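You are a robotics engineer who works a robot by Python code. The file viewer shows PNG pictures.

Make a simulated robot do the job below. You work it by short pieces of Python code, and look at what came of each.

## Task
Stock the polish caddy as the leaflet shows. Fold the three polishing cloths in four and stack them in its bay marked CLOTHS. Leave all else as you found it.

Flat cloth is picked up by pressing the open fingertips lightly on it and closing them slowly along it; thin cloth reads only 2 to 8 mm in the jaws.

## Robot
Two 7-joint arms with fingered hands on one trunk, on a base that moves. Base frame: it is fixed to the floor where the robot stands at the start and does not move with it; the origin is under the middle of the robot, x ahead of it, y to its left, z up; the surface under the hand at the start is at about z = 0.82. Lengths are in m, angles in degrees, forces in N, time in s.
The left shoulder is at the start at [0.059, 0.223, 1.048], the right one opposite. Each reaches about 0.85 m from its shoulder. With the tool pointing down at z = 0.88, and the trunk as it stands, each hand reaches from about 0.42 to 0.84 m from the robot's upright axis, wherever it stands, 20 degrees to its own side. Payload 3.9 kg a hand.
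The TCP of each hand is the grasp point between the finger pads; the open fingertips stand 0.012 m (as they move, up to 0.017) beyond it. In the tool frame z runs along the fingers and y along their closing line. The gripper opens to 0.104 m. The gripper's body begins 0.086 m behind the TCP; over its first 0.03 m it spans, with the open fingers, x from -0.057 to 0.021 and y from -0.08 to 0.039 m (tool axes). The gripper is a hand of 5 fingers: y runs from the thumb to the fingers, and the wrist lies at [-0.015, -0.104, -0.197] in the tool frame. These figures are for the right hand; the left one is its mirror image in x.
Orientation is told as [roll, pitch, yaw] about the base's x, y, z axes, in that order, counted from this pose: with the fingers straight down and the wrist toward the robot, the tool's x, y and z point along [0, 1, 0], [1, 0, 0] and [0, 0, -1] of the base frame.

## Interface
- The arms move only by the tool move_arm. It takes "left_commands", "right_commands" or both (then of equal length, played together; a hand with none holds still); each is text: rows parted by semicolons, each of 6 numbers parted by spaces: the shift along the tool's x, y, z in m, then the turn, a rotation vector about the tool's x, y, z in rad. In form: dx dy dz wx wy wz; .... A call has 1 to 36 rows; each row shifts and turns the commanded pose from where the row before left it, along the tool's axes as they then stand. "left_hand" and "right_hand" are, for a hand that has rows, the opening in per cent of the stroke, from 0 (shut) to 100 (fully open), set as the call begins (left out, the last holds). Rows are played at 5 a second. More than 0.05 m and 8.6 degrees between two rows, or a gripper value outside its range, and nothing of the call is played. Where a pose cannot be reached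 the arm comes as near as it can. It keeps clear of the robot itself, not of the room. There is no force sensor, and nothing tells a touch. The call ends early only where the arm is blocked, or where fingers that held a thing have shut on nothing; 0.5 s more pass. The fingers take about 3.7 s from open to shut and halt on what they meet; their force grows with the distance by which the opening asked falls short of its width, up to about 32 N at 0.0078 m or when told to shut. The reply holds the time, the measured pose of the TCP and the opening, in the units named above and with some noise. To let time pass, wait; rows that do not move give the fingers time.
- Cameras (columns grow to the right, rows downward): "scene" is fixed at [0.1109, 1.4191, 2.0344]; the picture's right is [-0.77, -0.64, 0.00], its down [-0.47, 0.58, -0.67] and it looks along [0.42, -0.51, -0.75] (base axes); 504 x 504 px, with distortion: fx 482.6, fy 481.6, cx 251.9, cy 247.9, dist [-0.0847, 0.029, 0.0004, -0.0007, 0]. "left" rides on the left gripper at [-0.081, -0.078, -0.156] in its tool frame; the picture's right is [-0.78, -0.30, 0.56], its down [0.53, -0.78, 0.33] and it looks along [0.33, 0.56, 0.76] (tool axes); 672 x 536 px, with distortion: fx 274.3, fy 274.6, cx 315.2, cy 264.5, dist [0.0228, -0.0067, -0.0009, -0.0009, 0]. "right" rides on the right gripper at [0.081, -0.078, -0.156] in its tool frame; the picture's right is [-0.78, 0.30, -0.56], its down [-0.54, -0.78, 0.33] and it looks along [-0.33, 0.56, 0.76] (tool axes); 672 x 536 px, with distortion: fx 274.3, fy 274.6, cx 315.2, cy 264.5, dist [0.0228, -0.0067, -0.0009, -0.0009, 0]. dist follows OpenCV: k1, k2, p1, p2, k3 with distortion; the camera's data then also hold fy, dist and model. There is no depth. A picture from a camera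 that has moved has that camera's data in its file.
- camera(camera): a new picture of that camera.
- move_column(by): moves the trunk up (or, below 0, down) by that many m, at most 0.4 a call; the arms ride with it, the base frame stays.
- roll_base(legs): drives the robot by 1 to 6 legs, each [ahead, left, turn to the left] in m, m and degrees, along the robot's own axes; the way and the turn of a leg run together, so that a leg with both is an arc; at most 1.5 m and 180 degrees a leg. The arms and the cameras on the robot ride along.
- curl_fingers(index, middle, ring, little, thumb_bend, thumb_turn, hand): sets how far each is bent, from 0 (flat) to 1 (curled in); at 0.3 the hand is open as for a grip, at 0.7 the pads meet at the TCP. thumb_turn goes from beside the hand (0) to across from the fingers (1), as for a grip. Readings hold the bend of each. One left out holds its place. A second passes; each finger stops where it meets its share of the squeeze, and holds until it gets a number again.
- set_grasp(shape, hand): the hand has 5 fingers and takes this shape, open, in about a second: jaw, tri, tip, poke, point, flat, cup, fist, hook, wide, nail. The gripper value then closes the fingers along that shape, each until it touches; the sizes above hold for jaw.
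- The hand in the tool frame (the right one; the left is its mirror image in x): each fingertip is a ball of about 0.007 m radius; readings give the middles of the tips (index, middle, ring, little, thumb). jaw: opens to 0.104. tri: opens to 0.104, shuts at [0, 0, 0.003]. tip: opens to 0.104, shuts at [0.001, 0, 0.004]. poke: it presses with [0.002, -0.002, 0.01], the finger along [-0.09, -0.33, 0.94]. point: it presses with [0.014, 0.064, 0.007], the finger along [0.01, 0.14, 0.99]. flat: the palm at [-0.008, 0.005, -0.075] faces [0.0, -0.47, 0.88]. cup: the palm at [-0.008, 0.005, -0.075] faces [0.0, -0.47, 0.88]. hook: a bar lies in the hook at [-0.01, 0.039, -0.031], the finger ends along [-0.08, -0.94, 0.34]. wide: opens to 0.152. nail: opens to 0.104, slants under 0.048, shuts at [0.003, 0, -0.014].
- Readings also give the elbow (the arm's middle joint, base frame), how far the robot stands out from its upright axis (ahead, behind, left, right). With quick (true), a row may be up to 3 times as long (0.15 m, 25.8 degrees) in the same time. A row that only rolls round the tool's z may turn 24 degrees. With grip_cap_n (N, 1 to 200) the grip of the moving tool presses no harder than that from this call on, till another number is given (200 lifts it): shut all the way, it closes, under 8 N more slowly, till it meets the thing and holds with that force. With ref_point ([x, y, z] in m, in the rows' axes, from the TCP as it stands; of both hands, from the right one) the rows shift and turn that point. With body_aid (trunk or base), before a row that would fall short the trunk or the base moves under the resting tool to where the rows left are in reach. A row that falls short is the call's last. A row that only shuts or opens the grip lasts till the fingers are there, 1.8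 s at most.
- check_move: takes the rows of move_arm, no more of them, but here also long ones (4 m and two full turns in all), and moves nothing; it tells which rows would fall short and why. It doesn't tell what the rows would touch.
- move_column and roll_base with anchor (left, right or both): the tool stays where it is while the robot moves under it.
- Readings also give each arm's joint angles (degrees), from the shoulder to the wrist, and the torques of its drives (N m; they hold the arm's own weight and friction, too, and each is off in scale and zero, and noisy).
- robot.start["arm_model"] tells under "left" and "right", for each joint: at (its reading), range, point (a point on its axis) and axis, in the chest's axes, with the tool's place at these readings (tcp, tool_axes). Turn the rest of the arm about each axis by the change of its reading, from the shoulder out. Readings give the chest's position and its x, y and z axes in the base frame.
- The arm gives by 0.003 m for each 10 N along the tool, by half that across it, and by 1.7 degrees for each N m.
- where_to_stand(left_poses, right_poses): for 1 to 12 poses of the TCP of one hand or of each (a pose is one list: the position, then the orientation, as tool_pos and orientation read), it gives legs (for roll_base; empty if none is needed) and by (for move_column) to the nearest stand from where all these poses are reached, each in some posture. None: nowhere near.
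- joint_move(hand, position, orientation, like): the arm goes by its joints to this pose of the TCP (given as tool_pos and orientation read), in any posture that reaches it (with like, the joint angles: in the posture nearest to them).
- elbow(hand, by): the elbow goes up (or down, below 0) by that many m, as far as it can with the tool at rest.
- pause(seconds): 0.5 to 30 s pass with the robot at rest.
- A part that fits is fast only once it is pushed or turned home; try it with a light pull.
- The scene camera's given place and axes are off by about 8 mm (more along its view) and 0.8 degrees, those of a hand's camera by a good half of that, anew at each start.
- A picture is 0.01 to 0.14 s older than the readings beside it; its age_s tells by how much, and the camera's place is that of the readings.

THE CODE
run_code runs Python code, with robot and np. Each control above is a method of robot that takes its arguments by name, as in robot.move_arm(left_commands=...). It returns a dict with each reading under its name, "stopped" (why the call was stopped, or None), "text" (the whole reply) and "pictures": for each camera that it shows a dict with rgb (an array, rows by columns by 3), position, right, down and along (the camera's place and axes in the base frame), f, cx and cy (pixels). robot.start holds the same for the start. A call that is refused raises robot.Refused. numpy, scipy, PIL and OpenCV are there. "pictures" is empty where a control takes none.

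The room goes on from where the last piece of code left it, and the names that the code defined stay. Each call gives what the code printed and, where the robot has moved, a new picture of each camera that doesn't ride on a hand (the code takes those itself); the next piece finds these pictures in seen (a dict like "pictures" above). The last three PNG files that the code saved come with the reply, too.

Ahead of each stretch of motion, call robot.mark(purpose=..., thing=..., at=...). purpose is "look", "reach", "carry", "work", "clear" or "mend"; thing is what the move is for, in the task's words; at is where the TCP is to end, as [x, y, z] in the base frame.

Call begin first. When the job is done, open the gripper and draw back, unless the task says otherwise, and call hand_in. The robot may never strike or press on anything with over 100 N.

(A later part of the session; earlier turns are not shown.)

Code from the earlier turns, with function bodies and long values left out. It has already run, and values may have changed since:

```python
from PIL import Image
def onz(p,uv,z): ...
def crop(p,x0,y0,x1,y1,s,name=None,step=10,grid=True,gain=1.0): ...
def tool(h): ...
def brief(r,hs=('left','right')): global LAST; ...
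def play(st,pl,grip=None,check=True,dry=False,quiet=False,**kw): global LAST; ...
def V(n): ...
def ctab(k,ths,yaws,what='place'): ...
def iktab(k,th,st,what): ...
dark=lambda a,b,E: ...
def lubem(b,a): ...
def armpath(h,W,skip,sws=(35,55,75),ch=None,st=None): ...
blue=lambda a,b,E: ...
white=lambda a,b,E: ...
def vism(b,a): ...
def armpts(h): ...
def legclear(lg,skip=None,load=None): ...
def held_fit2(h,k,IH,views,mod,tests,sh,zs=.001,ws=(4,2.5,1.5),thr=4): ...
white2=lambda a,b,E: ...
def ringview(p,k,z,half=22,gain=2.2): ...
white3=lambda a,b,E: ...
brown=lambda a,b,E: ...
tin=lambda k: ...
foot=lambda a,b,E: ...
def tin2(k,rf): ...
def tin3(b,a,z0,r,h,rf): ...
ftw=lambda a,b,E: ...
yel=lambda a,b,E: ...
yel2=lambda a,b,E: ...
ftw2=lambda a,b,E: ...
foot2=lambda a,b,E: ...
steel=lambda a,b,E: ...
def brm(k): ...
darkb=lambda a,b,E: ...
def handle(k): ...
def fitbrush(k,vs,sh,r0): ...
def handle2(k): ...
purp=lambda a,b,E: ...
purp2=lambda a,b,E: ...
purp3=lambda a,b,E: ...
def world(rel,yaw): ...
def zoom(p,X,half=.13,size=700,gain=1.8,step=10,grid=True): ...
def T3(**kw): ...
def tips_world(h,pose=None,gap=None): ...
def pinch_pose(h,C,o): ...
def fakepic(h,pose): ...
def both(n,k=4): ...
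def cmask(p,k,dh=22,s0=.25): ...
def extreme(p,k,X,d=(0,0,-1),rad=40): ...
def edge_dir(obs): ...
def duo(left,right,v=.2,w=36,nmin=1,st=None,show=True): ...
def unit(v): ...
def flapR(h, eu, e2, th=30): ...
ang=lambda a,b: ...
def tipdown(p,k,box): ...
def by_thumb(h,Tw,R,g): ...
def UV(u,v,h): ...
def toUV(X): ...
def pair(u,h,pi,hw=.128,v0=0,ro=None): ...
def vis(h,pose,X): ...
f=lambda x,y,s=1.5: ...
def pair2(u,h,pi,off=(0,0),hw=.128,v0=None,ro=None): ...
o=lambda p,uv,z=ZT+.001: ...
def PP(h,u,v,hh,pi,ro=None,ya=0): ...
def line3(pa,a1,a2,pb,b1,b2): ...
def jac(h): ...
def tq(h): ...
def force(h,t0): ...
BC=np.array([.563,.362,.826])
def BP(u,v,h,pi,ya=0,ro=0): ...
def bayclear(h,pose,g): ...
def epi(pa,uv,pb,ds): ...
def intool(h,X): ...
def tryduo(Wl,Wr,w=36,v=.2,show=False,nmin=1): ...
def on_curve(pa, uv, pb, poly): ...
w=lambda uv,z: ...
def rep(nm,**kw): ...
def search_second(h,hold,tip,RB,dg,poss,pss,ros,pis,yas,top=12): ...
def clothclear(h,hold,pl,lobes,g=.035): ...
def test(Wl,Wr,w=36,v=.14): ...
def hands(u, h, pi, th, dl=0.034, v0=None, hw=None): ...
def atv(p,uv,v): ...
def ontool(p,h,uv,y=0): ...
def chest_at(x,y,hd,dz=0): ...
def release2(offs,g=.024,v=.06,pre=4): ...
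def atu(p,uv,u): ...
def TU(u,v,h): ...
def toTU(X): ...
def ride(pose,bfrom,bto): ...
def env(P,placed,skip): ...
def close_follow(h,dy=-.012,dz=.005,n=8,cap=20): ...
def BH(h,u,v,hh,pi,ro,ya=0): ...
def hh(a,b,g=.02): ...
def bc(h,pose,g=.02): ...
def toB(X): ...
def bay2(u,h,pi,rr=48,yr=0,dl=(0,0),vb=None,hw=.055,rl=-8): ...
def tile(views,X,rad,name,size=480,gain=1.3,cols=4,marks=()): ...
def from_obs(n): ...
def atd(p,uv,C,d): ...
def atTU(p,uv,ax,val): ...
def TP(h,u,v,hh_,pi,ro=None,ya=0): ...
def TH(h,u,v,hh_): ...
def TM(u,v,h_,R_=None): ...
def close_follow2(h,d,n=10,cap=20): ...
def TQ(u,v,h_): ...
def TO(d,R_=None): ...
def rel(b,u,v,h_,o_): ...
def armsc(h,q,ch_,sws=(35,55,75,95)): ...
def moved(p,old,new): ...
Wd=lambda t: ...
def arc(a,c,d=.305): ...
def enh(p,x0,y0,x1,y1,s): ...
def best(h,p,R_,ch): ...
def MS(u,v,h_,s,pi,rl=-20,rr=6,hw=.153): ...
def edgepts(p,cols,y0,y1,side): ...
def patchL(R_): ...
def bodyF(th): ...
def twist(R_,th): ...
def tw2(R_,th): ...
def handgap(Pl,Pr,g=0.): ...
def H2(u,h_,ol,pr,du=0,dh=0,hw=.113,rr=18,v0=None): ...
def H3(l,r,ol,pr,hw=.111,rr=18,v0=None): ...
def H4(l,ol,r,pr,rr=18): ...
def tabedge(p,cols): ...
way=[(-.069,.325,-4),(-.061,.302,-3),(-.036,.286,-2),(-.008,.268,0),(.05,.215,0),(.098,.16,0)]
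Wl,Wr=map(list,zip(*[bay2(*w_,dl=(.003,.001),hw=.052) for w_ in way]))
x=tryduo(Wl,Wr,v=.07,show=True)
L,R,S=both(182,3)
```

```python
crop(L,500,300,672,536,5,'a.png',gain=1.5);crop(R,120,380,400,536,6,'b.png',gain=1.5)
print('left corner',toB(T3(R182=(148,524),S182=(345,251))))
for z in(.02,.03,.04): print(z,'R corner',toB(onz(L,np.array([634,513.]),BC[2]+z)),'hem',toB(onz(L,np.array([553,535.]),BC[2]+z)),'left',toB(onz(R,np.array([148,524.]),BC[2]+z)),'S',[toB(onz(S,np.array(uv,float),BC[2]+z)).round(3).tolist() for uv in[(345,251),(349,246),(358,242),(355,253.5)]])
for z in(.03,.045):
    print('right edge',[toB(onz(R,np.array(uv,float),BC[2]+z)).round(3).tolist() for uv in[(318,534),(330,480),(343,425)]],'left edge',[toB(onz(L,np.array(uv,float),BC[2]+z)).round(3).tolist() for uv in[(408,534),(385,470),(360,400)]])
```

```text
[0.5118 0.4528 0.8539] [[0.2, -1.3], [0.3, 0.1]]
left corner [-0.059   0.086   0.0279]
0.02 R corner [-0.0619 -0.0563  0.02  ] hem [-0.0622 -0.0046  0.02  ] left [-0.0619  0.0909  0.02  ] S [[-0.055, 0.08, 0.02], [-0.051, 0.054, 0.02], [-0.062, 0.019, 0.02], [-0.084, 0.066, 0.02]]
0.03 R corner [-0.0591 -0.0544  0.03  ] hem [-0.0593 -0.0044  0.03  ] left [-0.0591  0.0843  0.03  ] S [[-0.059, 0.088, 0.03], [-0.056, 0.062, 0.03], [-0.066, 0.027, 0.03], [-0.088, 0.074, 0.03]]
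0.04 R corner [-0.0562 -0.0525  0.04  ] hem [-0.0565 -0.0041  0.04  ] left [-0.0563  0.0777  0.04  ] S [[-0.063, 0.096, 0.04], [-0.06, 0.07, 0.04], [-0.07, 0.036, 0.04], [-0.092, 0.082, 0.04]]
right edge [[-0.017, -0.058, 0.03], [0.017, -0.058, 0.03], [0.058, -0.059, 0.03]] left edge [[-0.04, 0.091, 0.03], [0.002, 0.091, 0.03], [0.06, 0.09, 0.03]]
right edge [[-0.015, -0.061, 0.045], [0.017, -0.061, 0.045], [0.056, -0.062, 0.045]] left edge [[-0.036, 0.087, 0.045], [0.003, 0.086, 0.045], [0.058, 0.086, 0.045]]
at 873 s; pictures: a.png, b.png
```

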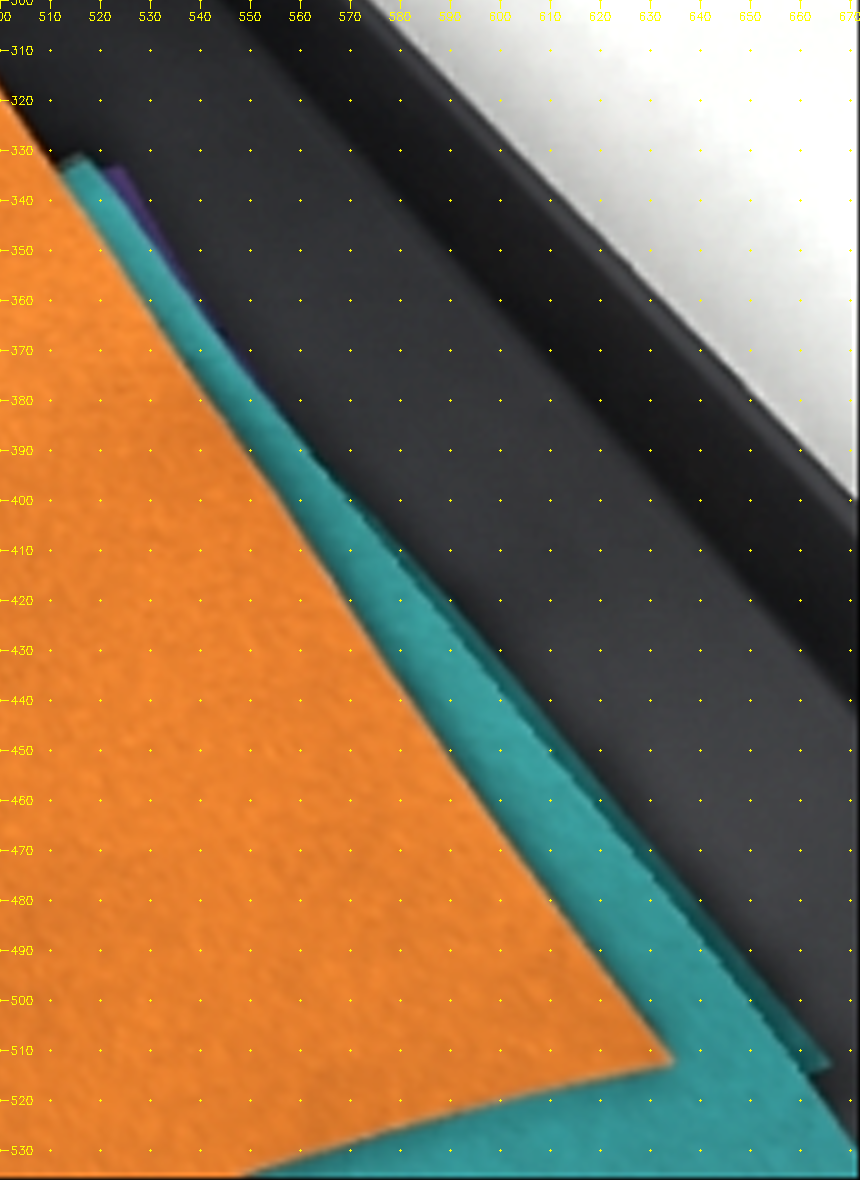

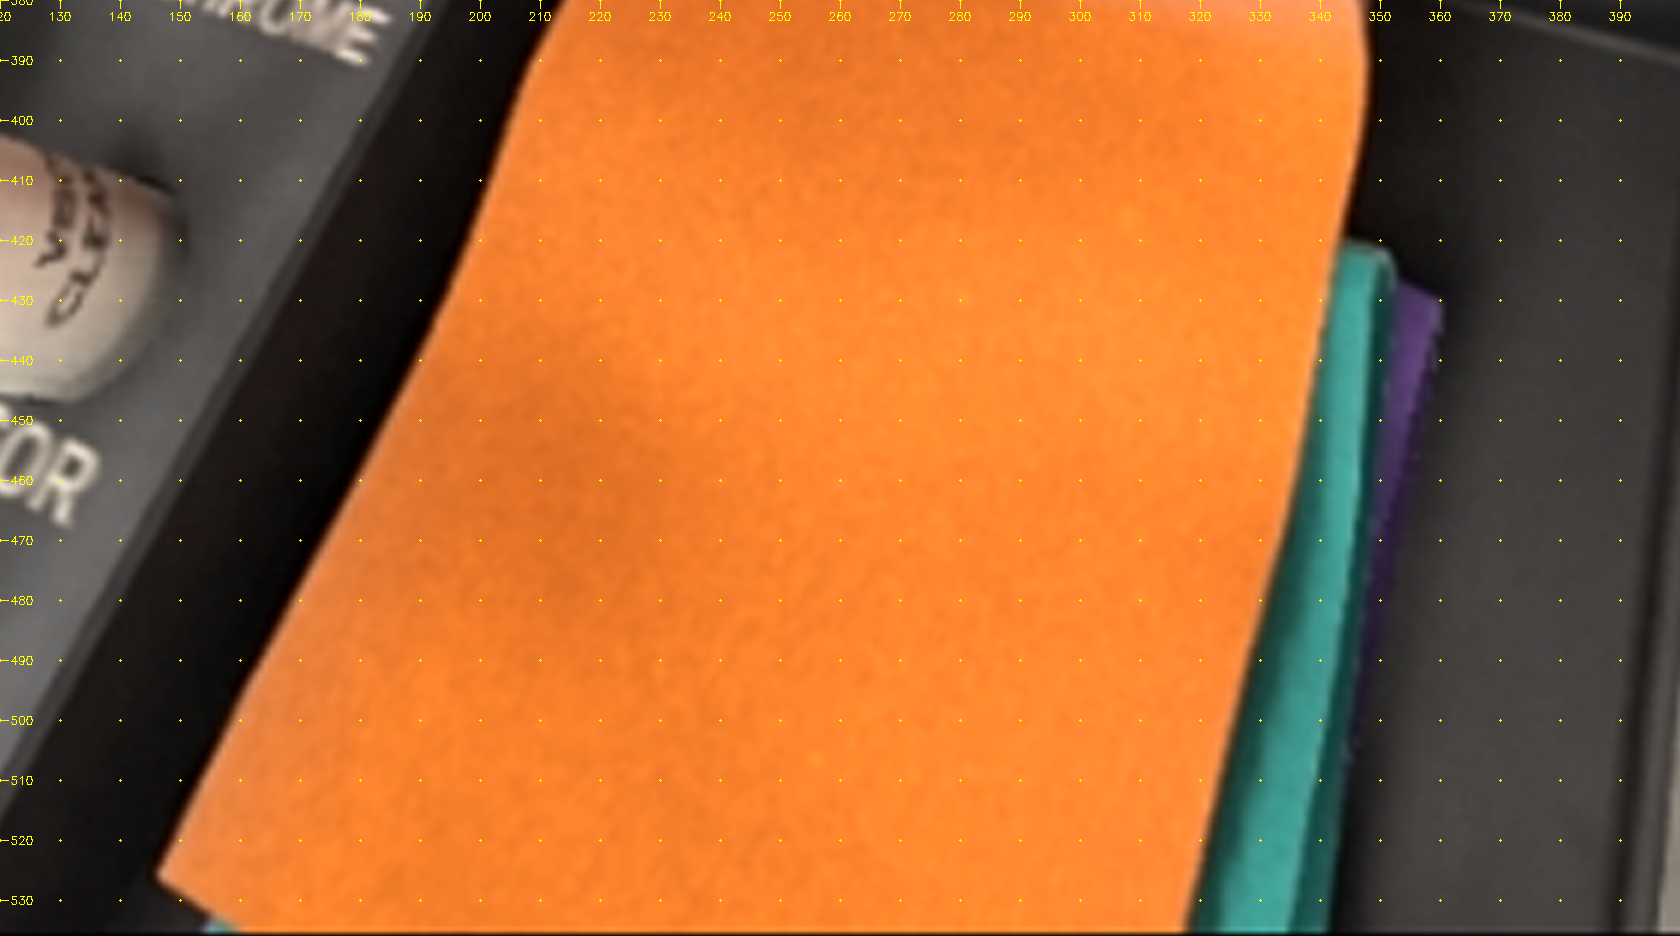

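```python
way=[(.05,.215,0,.009),(-.008,.268,0,.009),(-.04,.295,-2,.008),(-.064,.318,-4,.004),(-.072,.322,-4,.002)]
Wl,Wr=map(list,zip(*[bay2(*w_[:3],dl=(.003,.001),hw=.052,vb=w_[3]) for w_ in way]))
x=tryduo(Wl,Wr,v=.075,show=True)
robot.mark(purpose='mend',thing='orange polishing cloth: lay it square on the stack',at=Wl[-1][0].round(3).tolist())
play(*x);brief(robot.pause(seconds=1.),())
L,R,S=both(183,3)
tile(['L183','R183','S183'],BC+[-.05,0,.04],.13,'a.png',size=640,cols=3,gain=1.5)
```

```text
dist [106, 106, 107, 107, 107, 107, 107, 107, 107, 107, 107, 107, 107, 107, 107, 107, 107, 107]
clear 57 rows 18
{'left': [26, 28, 30, 30, 30, 30, 30, 30, 30, 30, 30, 30, 30, 30, 30, 30, 30, 30], 'right': [30, 30, 30, 30, 30, 30, 30, 30, 30, 30, 30, 30, 30, 30, 30, 30, 30, 30]}
ok rows 18 dist 0.106 0.107
t 876.7 stopped: None base [-0.0368, 0.47, -5.2] chest [-0.0542, 0.4709, 1.1777]
  left [0.4983 0.4227 1.1521] [-7.9 -3.9 -5.1] gap 0.0 q [99.8, 18.8, -70.5, 92.4, 61.0, -91.8, 71.0] el [0.323, 0.749, 1.226]
  right [0.4869 0.3177 1.1508] [47.7 -3.8 -4.8] gap 0.0 q [58.5, 30.0, -20.4, 105.7, 62.7, -81.7, 58.5] el [0.1969, 0.066, 1.034]
  NOTE ["left joints allow a turn about the tool's z of: [130.0, -100.0]", "right joints allow a turn about the tool's z of: [160.0, -140.0]"]
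t 878.5 stopped: None base [-0.0368, 0.47, -5.2] chest [-0.0542, 0.4709, 1.1777]
at 881 s; pictures: scene, a.png
```

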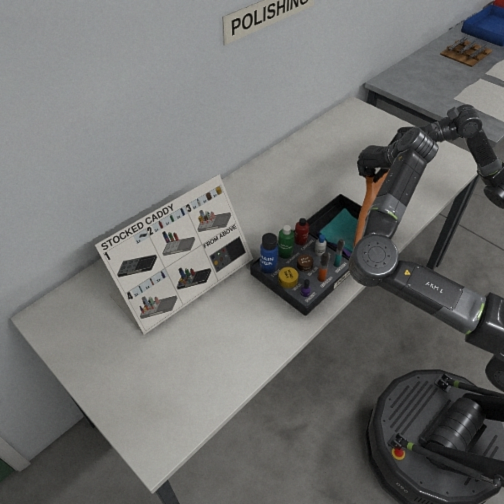

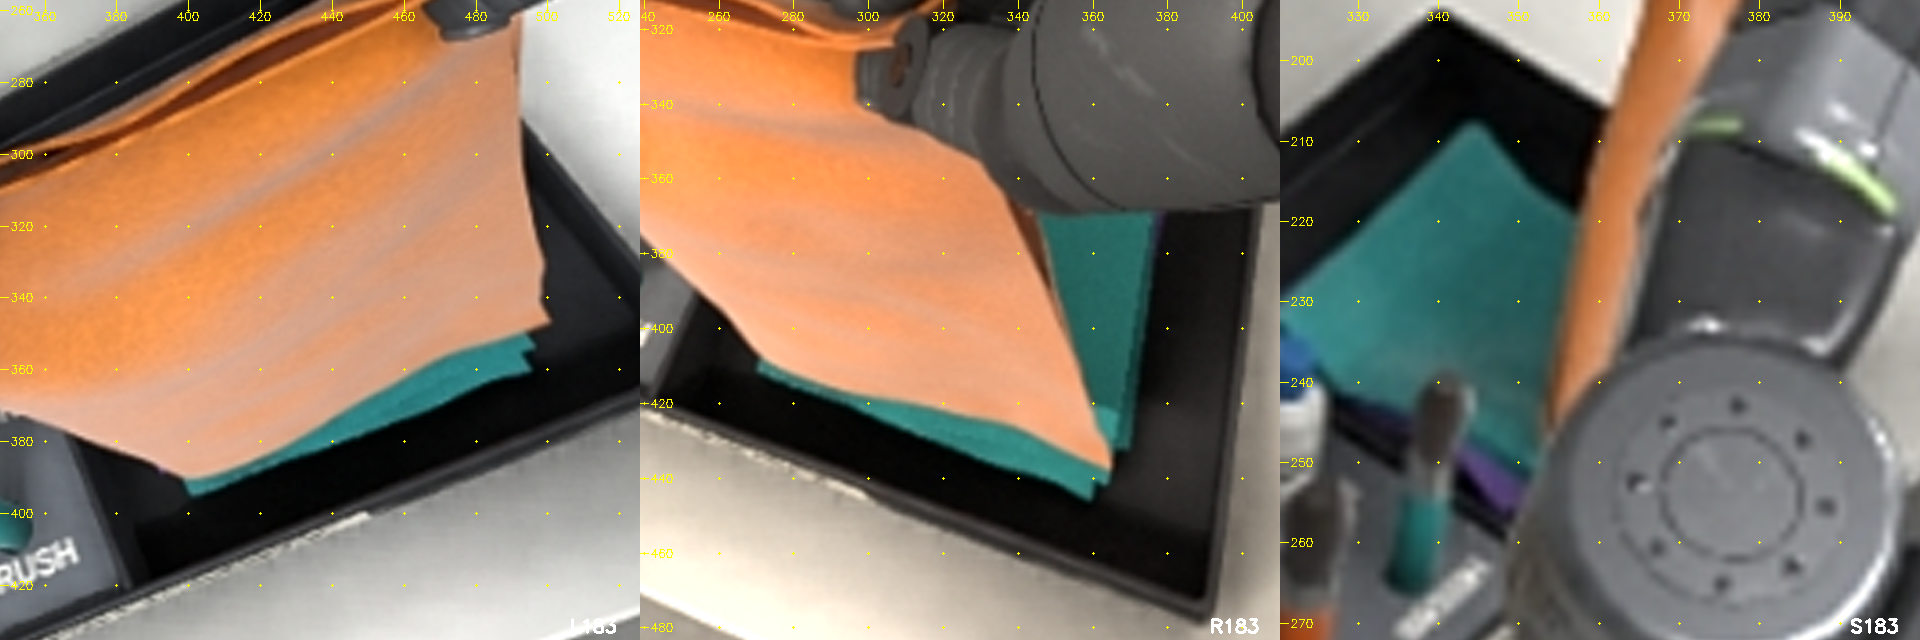

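```python
print('inner R corner',toB(T3(L183=(501,347),R183=(365,438))),[toB(onz(L,np.array(uv,float),BC[2]+.048)).round(3).tolist() for uv in[(398,389),(412,388),(440,375),(470,355)]])
VB=.003
way=[(-.070,.30,-4),(-.063,.285,-3),(-.046,.273,-2),(-.022,.257,0),(.032,.208,0),(.08,.156,0)]
Wl,Wr=map(list,zip(*[bay2(*w_,dl=(.003,.001),hw=.052) for w_ in way]))
x=tryduo(Wl,Wr,v=.06,show=False);print(min(bc('left',q,0)[1] for q in x[1]['left']),min(bc('right',q,0)[1] for q in x[1]['right']))
robot.mark(purpose='work',thing='lay the orange cloth on the teal one in the CLOTHS bay for its second fold',at=Wl[-1][0].round(3).tolist())
play(*x)
L,R,S=both(184,3)
Image.fromarray(np.hstack([crop(L,0,0,672,536,1.4,None,grid=False,gain=1.3),crop(R,0,0,672,536,1.4,None,grid=False,gain=1.3)])).save('a.png')
crop(S,300,160,410,290,8,'c.png',gain=1.4)
```

```text
[0.4725 0.2959 0.8741] [[0.1, 0.2], [0.0, -0.2]]
inner R corner [-0.0844 -0.0737  0.0481] [[-0.083, 0.071, 0.048], [-0.088, 0.053, 0.048], [-0.087, 0.011, 0.048], [-0.079, -0.036, 0.048]]
ok rows 22 dist 0.106 0.107
69 101
t 888.3 stopped: None base [-0.0368, 0.47, -5.2] chest [-0.0529, 0.4707, 1.177]
  left [0.651  0.4089 0.9874] [-8.3 -0.2 -5.4] gap 0.0 q [86.7, 5.3, -75.4, 49.4, 55.7, -64.8, 48.6] el [0.33, 0.672, 1.15]
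  right [0.6382 0.3033 0.9848] [48.3  0.2 -5. ] gap 0.0 q [59.2, 17.4, -24.9, 60.0, 63.8, -60.7, 26.2] el [0.228, 0.132, 1.02]
  NOTE ["left joints allow a turn about the tool's z of: [50.0, -40.0]", "right joints allow a turn about the tool's z of: [70.0, -50.0]"]
at 888 s; pictures: scene, a.png, c.png
```

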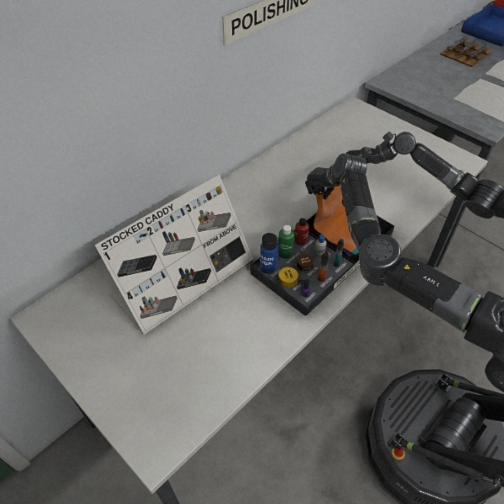

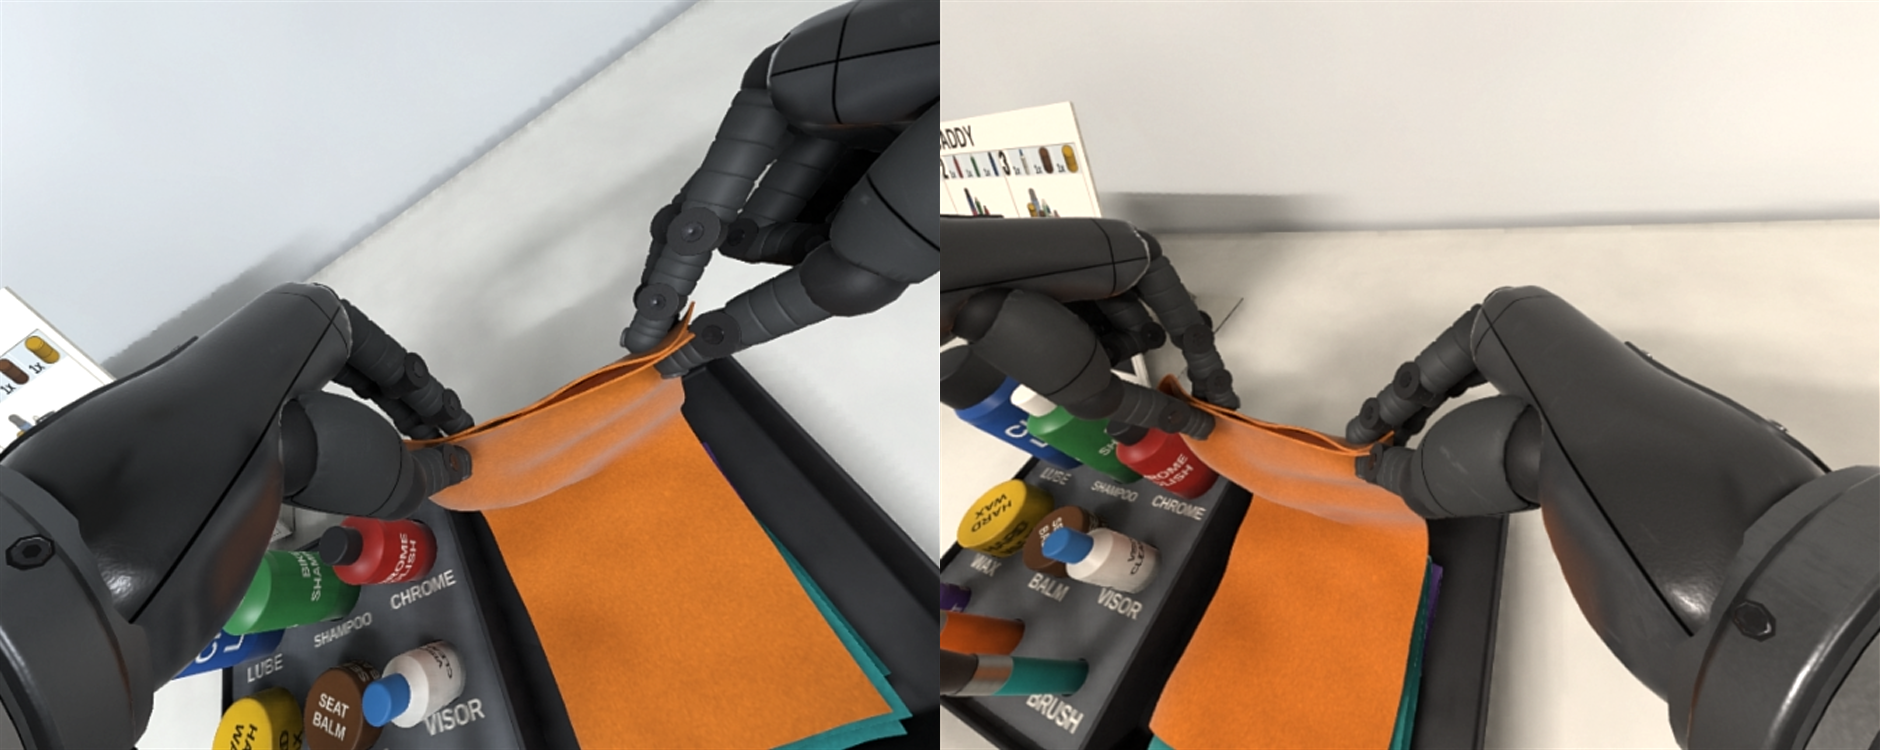

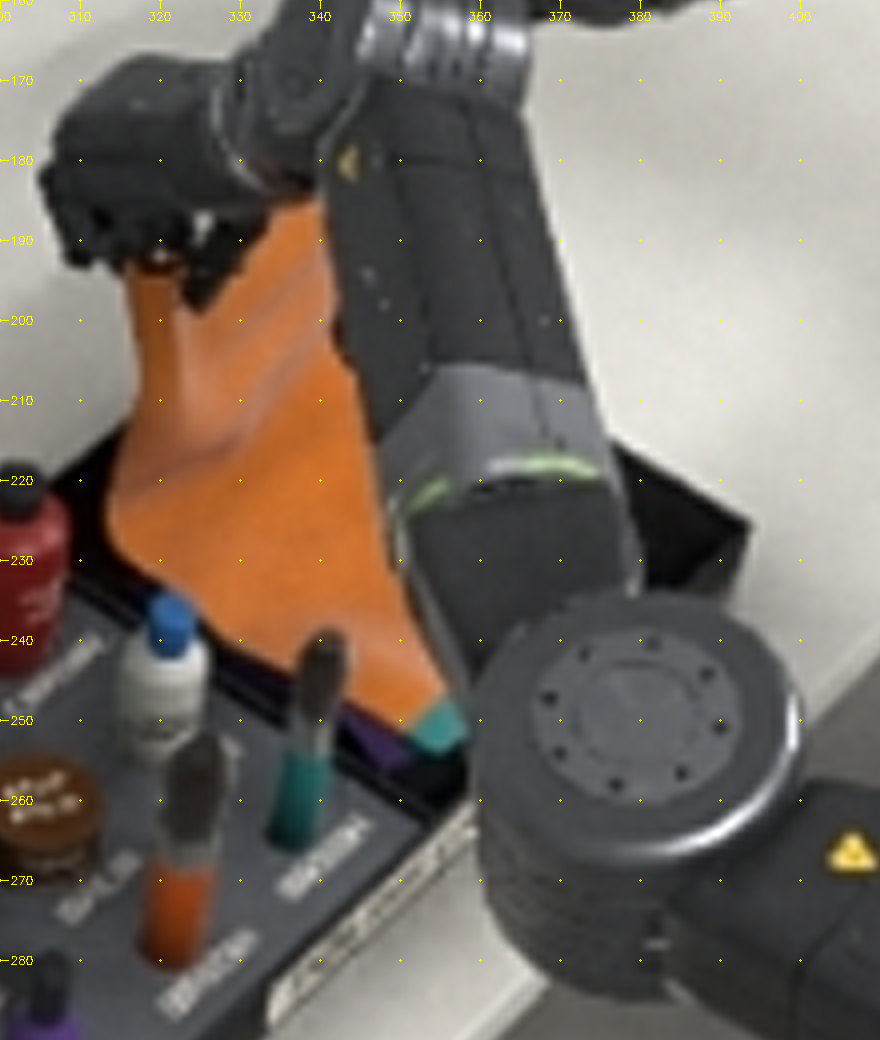

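```python
print('left corner',toB(T3(R184=(150,519),S184=(350.5,251.5))),'R corner',toB(onz(L,np.array([637.5,507.5]),BC[2]+.02)))
VB=.002
way=[(.054,.153,-3,45,3),(.02,.135,-9,38,9),(-.01,.106,-14,32,15)]
Wl,Wr=map(list,zip(*[bay2(*w_,dl=d,hw=.052,rl=rl) for w_,d,rl in zip(way,[(.002,.002),(.001,.003),(0,.004)],[-8,-7,-6])]))
x=tryduo(Wl,Wr,v=.06,show=True);print(min(bc('left',q,0)[1] for q in x[1]['left']),min(bc('right',q,0)[1] for q in x[1]['right']))
robot.mark(purpose='work',thing='fold the orange polishing cloth in four',at=Wl[-1][0].round(3).tolist())
play(*x)
L,R,S=both(185,3)
Image.fromarray(np.hstack([crop(L,280,170,620,470,2.8,None,step=20,gain=1.4),crop(R,80,200,420,500,2.8,None,step=20,gain=1.3)])).save('a.png')
crop(S,300,170,410,290,8,'c.png',gain=1.4)
```

```text
[0.4959 0.4461 0.8571] [[0.2, -1.3], [0.2, 0.1]]
left corner [-0.0742  0.0779  0.0311] R corner [-0.0785 -0.0629  0.02  ]
dist [107, 107, 107, 107, 107, 107, 107, 107, 107, 106, 106]
clear 32 rows 11
{'left': [30, 30, 30, 30, 30, 30, 30, 30, 30, 30, 30], 'right': [30, 30, 30, 30, 30, 30, 30, 30, 30, 30, 30]}
ok rows 11 dist 0.106 0.107
48 71
t 891.0 stopped: None base [-0.0368, 0.47, -5.2] chest [-0.0543, 0.471, 1.1785]
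  left [0.5559 0.4161 0.9391] [ -6.  -13.9  -4.7] gap 0.0 q [78.9, 19.5, -85.4, 91.1, 29.0, -71.2, 81.4] el [0.318, 0.753, 1.107]
  right [0.5476 0.3125 0.935 ] [ 32.3 -13.9   9.8] gap 0.0 q [42.6, 26.8, -27.5, 87.2, 61.2, -56.4, 15.0] el [0.156, 0.089, 0.964]
  NOTE ["left joints allow a turn about the tool's z of: [50.0, -110.0]", "right joints allow a turn about the tool's z of: [150.0, -90.0]"]
at 891 s; pictures: scene, a.png, c.png
```

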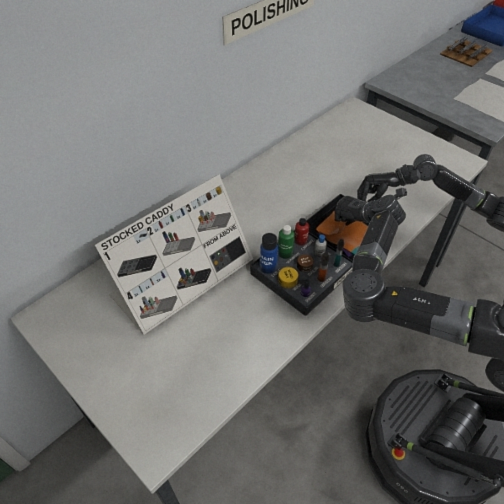

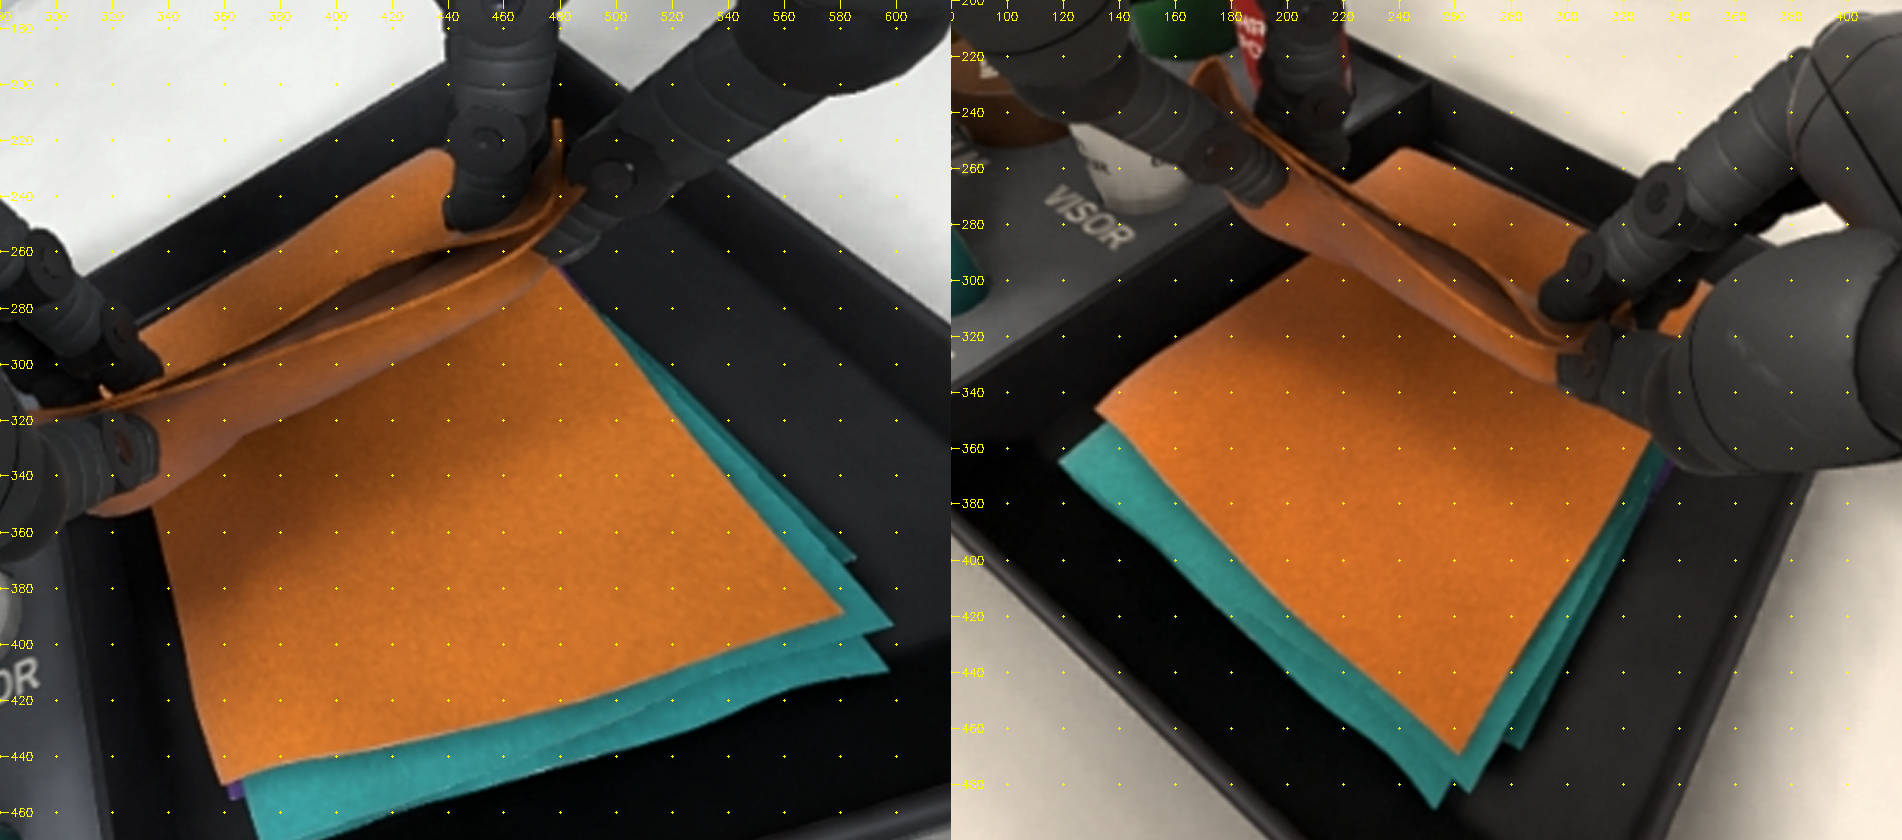

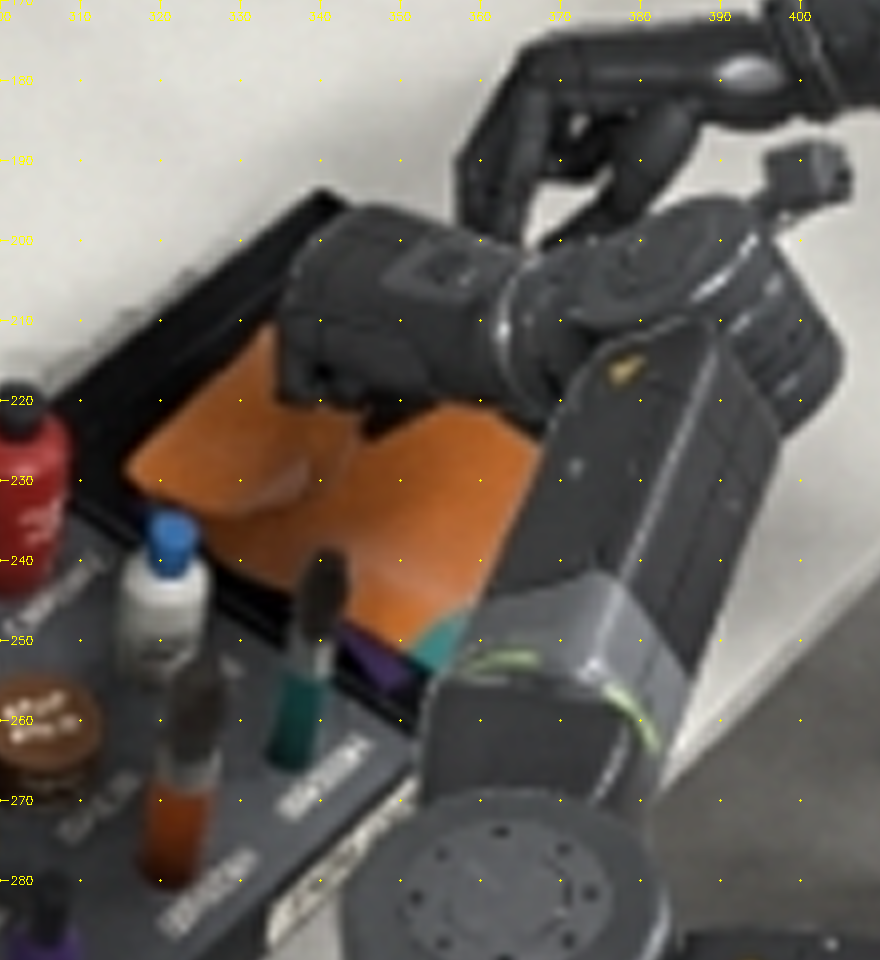

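```python
print('crease corner',toB(T3(L185=(359,449.5),R185=(131.5,346))))
print('open corner',toB(T3(L185=(582,389),R185=(261.5,469.5))))
print('fold L',toB(T3(R185=(241,253),S185=(315.5,228.5))),'fold R',toB(T3(L185=(436,223),R185=(350,301))))
print('outer tip',toB(T3(L185=(479,212),R185=(321,308.5))))
Rp=[(170,232),(186,243),(200,260),(220,278),(240,294),(262,309),(280,319),(298,324),(306,324)]
for uv in[(320,313),(370,301),(410,286),(445,272),(465,260),(480,245)]:
    X,e=on_curve(L,uv,R,Rp);print('inner edge',toB(X),round(e,1))
for h in('left','right'): p_,R_=tool(h);print(h,toB(p_+R_@[0,0,.0035]))
print('teal case');print('crease corner',toB(T3(L141=(377,445),R141=(132,345))))
print('inner open',toB(T3(L141=(591.5,378),R141=(260,464))),'outer open',toB(T3(L141=(600.5,351),R141=(288,461.5))),'fold L',toB(T3(R141=(246,254.5),S141=(315.5,232))))
Rp=[(186,247),(200,266),(220,286),(240,303),(262,319),(280,324),(298,319),(310,313)]
for uv in[(335,318.5),(370,310),(410,295),(445,282),(465,268),(476,248)]:
    X,e=on_curve(V('L141'),uv,V('R141'),Rp);print('inner edge',toB(X),round(e,1))
```

```text
[0.4968 0.4476 0.8562] [[0.3, 0.6], [0.4, -0.4]]
crease corner [-0.0734  0.0795  0.0302]
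[0.4779 0.3055 0.8419] [[0.0, 0.0], [0.0, -0.0]]
open corner [-0.0799 -0.0638  0.0159]
[0.6355 0.4412 0.8655] [[0.5, -0.6], [0.1, 0.2]]
[0.6198 0.301  0.8811] [[-0.6, -0.8], [-0.3, 0.8]]
fold L [0.0653 0.0852 0.0395] fold R [ 0.0619 -0.0558  0.0551]
[0.5408 0.3058 0.953 ] [[0.6, 0.7], [0.3, -0.7]]
outer tip [-0.0172 -0.058   0.127 ]
inner edge [-0.0277  0.0414  0.1297] 0.2
inner edge [-0.0325  0.0128  0.1242] 0.1
inner edge [-0.0356 -0.0096  0.124 ] 0.1
inner edge [-0.0123 -0.0325  0.0875] 0.0
inner edge [-0.0325 -0.0396  0.1178] 0.1
inner edge [-0.0267 -0.0506  0.1154] 0.0
left [-0.011   0.0529  0.1097]
right [-0.0108 -0.0487  0.1062]
teal case
[0.4892 0.4358 0.8587] [[-0.5, -1.0], [-0.6, 0.7]]
crease corner [-0.0799  0.0671  0.0327]
[0.4776 0.3093 0.8337] [[0.5, 0.5], [0.2, -0.5]]
[0.4882 0.2934 0.8303] [[-0.0, -0.0], [-0.0, 0.0]]
[0.6349 0.4393 0.848 ] [[0.3, -0.3], [0.1, 0.1]]
inner open [-0.0805 -0.0599  0.0077] outer open [-0.0686 -0.0749  0.0043] fold L [0.0649 0.0833 0.022 ]
inner edge [-0.0227  0.0497  0.0908] 0.2
inner edge [-0.0273  0.0271  0.088 ] 0.1
inner edge [ 0.045   0.0048 -0.0234] 0.1
inner edge [-0.0302 -0.0183  0.083 ] 0.1
inner edge [-0.0417 -0.0272  0.1034] 0.1
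inner edge [-0.06   -0.0271  0.1385] 0.2
at 891 s; pictures: none, as the robot has not moved
```

```python
Wl=[BH('left',-.033,.054,.078,-16,-6),BH('left',-.043,.054,.054,-18,-6)]
Wr=[BH('right',-.036,-.05,.073,-16,28,18),BH('right',-.047,-.05,.047,-18,24,20)]
x=tryduo(Wl,Wr,v=.04,show=True);print(bayclear('left',Wl[-1],.024),bayclear('right',Wr[-1],.024))
robot.mark(purpose='work',thing='fold the orange polishing cloth in four',at=Wl[-1][0].round(3).tolist())
play(*x)
L,R,S=both(186,3)
Image.fromarray(np.hstack([crop(L,260,120,600,420,2.8,None,step=20,gain=1.6),crop(R,100,160,440,460,2.8,None,step=20,gain=1.5)])).save('a.png')
crop(S,300,170,410,290,8,'c.png',gain=1.4)
```

```text
dist [104, 105, 105, 106, 106, 106, 106, 106, 106, 106, 106]
clear 21 rows 11
{'left': [30, 30, 30, 30, 30, 30, 30, 30, 30, 30, 30], 'right': [30, 30, 30, 30, 30, 30, 30, 30, 30, 30, 30]}
ok rows 11 dist 0.104 0.106
{'front': 35, 'back': 120, 'right': 150, 'deck': 40, 'floor': 41, 'items': 20} {'front': 31, 'back': 112, 'right': 22, 'deck': 140, 'floor': 34, 'items': 168}
t 893.8 stopped: None base [-0.0368, 0.47, -5.2] chest [-0.0547, 0.471, 1.1781]
  left [0.5231 0.4193 0.8836] [ -6.  -17.8  -5.4] gap 0.0 q [72.2, 21.4, -90.1, 97.2, 15.8, -71.2, 89.8] el [0.305, 0.7639, 1.071]
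  right [0.5121 0.3153 0.8768] [ 24.2 -18.1  14.8] gap 0.0 q [33.0, 29.5, -29.5, 94.0, 55.7, -48.9, 9.7] el [0.112, 0.079, 0.937]
  NOTE ["left joints allow a turn about the tool's z of: [70.0, -130.0]", "right joints allow a turn about the tool's z of: [110.0, -150.0]"]
at 894 s; pictures: scene, a.png, c.png
```

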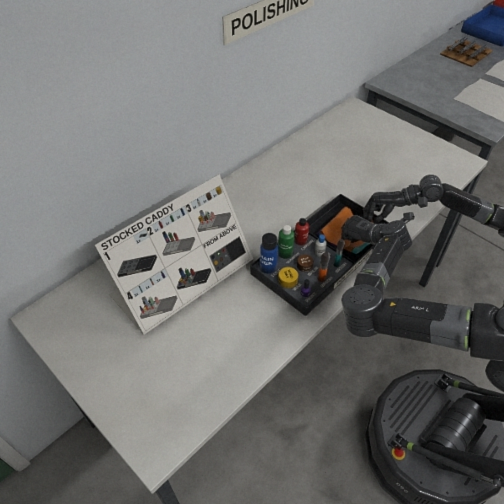

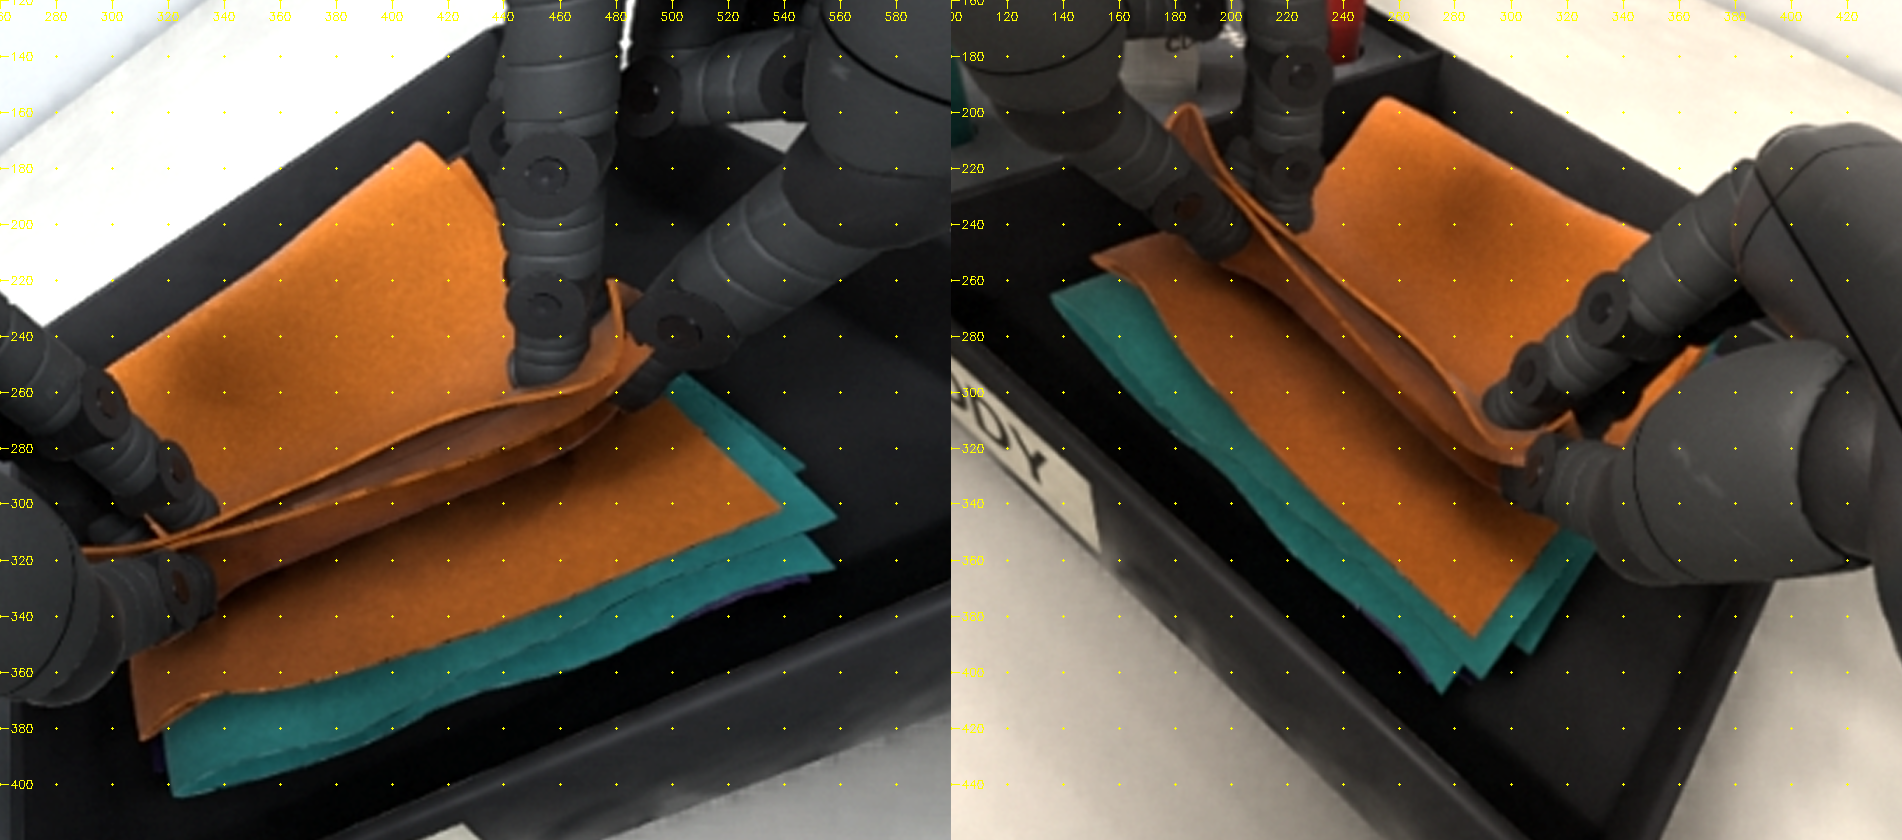

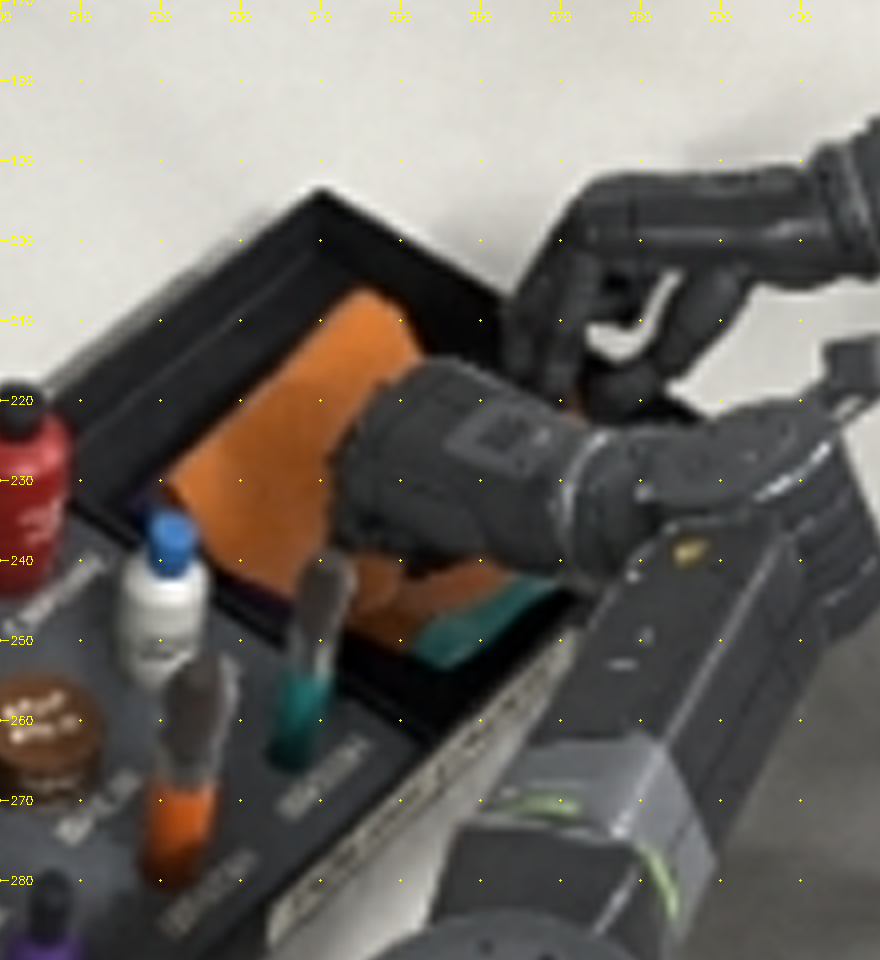

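```python
print('fold L',toB(T3(R186=(254,195),S186=(321,229))),'R',toB(T3(L186=(409,170),S186=(345,206))))
print('teal fold L',toB(T3(R142=(255,196),S142=(322.5,232))),'R',toB(T3(L142=(419,164),S142=(345,207.5))))
print('lower',toB(T3(L186=(310.5,384.5),R186=(150,252))),toB(T3(L186=(539,303),R186=(286.5,387.5))))
print('outer tip',toB(T3(L186=(478,220),R186=(321,308.5))),'K',toB(T3(L186=(270,316),R186=(184,197))))
Rp=[(190,215),(200,232),(215,251),(235,273),(260,297),(280,315),(298,324),(306,324)]
for uv in[(320,312),(370,299),(410,289),(445,278),(465,266),(480,253)]:
    X,e=on_curve(L,uv,R,Rp);print('inner edge',toB(X),round(e,1))
tile(['L142','R142','L186','R186'],BC+[-.03,0,.04],.10,'a.png',size=700,cols=2,gain=1.6)
```

```text
[0.6147 0.4407 0.8737] [[2.3, -1.6], [0.2, 0.9]]
[0.6123 0.2989 0.8772] [[0.1, -0.5], [-0.0, 0.1]]
fold L [0.0446 0.0829 0.0477] R [ 0.0546 -0.0586  0.0512]
[0.6106 0.4372 0.8631] [[0.2, -0.1], [0.0, 0.1]]
[0.6146 0.2916 0.8628] [[0.2, -0.9], [-0.1, 0.2]]
teal fold L [0.0408 0.0791 0.0371] R [ 0.0575 -0.0657  0.0368]
[0.4965 0.4471 0.8563] [[-0.1, -0.2], [-0.1, 0.1]]
[0.4791 0.3059 0.8399] [[-0.6, -0.7], [-0.4, 0.6]]
lower [-0.0737  0.079   0.0303] [-0.0787 -0.0632  0.0139]
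[0.506  0.3106 0.8921] [[0.3, 0.4], [0.2, -0.4]]
[0.527  0.4436 0.8973] [[1.4, 2.0], [1.0, -1.9]]
outer tip [-0.0523 -0.0561  0.0661] K [-0.043   0.0781  0.0713]
inner edge [-0.066   0.0394  0.078 ] 0.1
inner edge [-0.0746  0.0109  0.0778] 0.2
inner edge [-0.0667 -0.0082  0.0604] 0.1
inner edge [-0.0465 -0.0303  0.0288] 0.1
inner edge [-0.0712 -0.0368  0.0619] 0.0
inner edge [-0.0923 -0.0372  0.0916] 0.1
at 894 s; pictures: a.png
```

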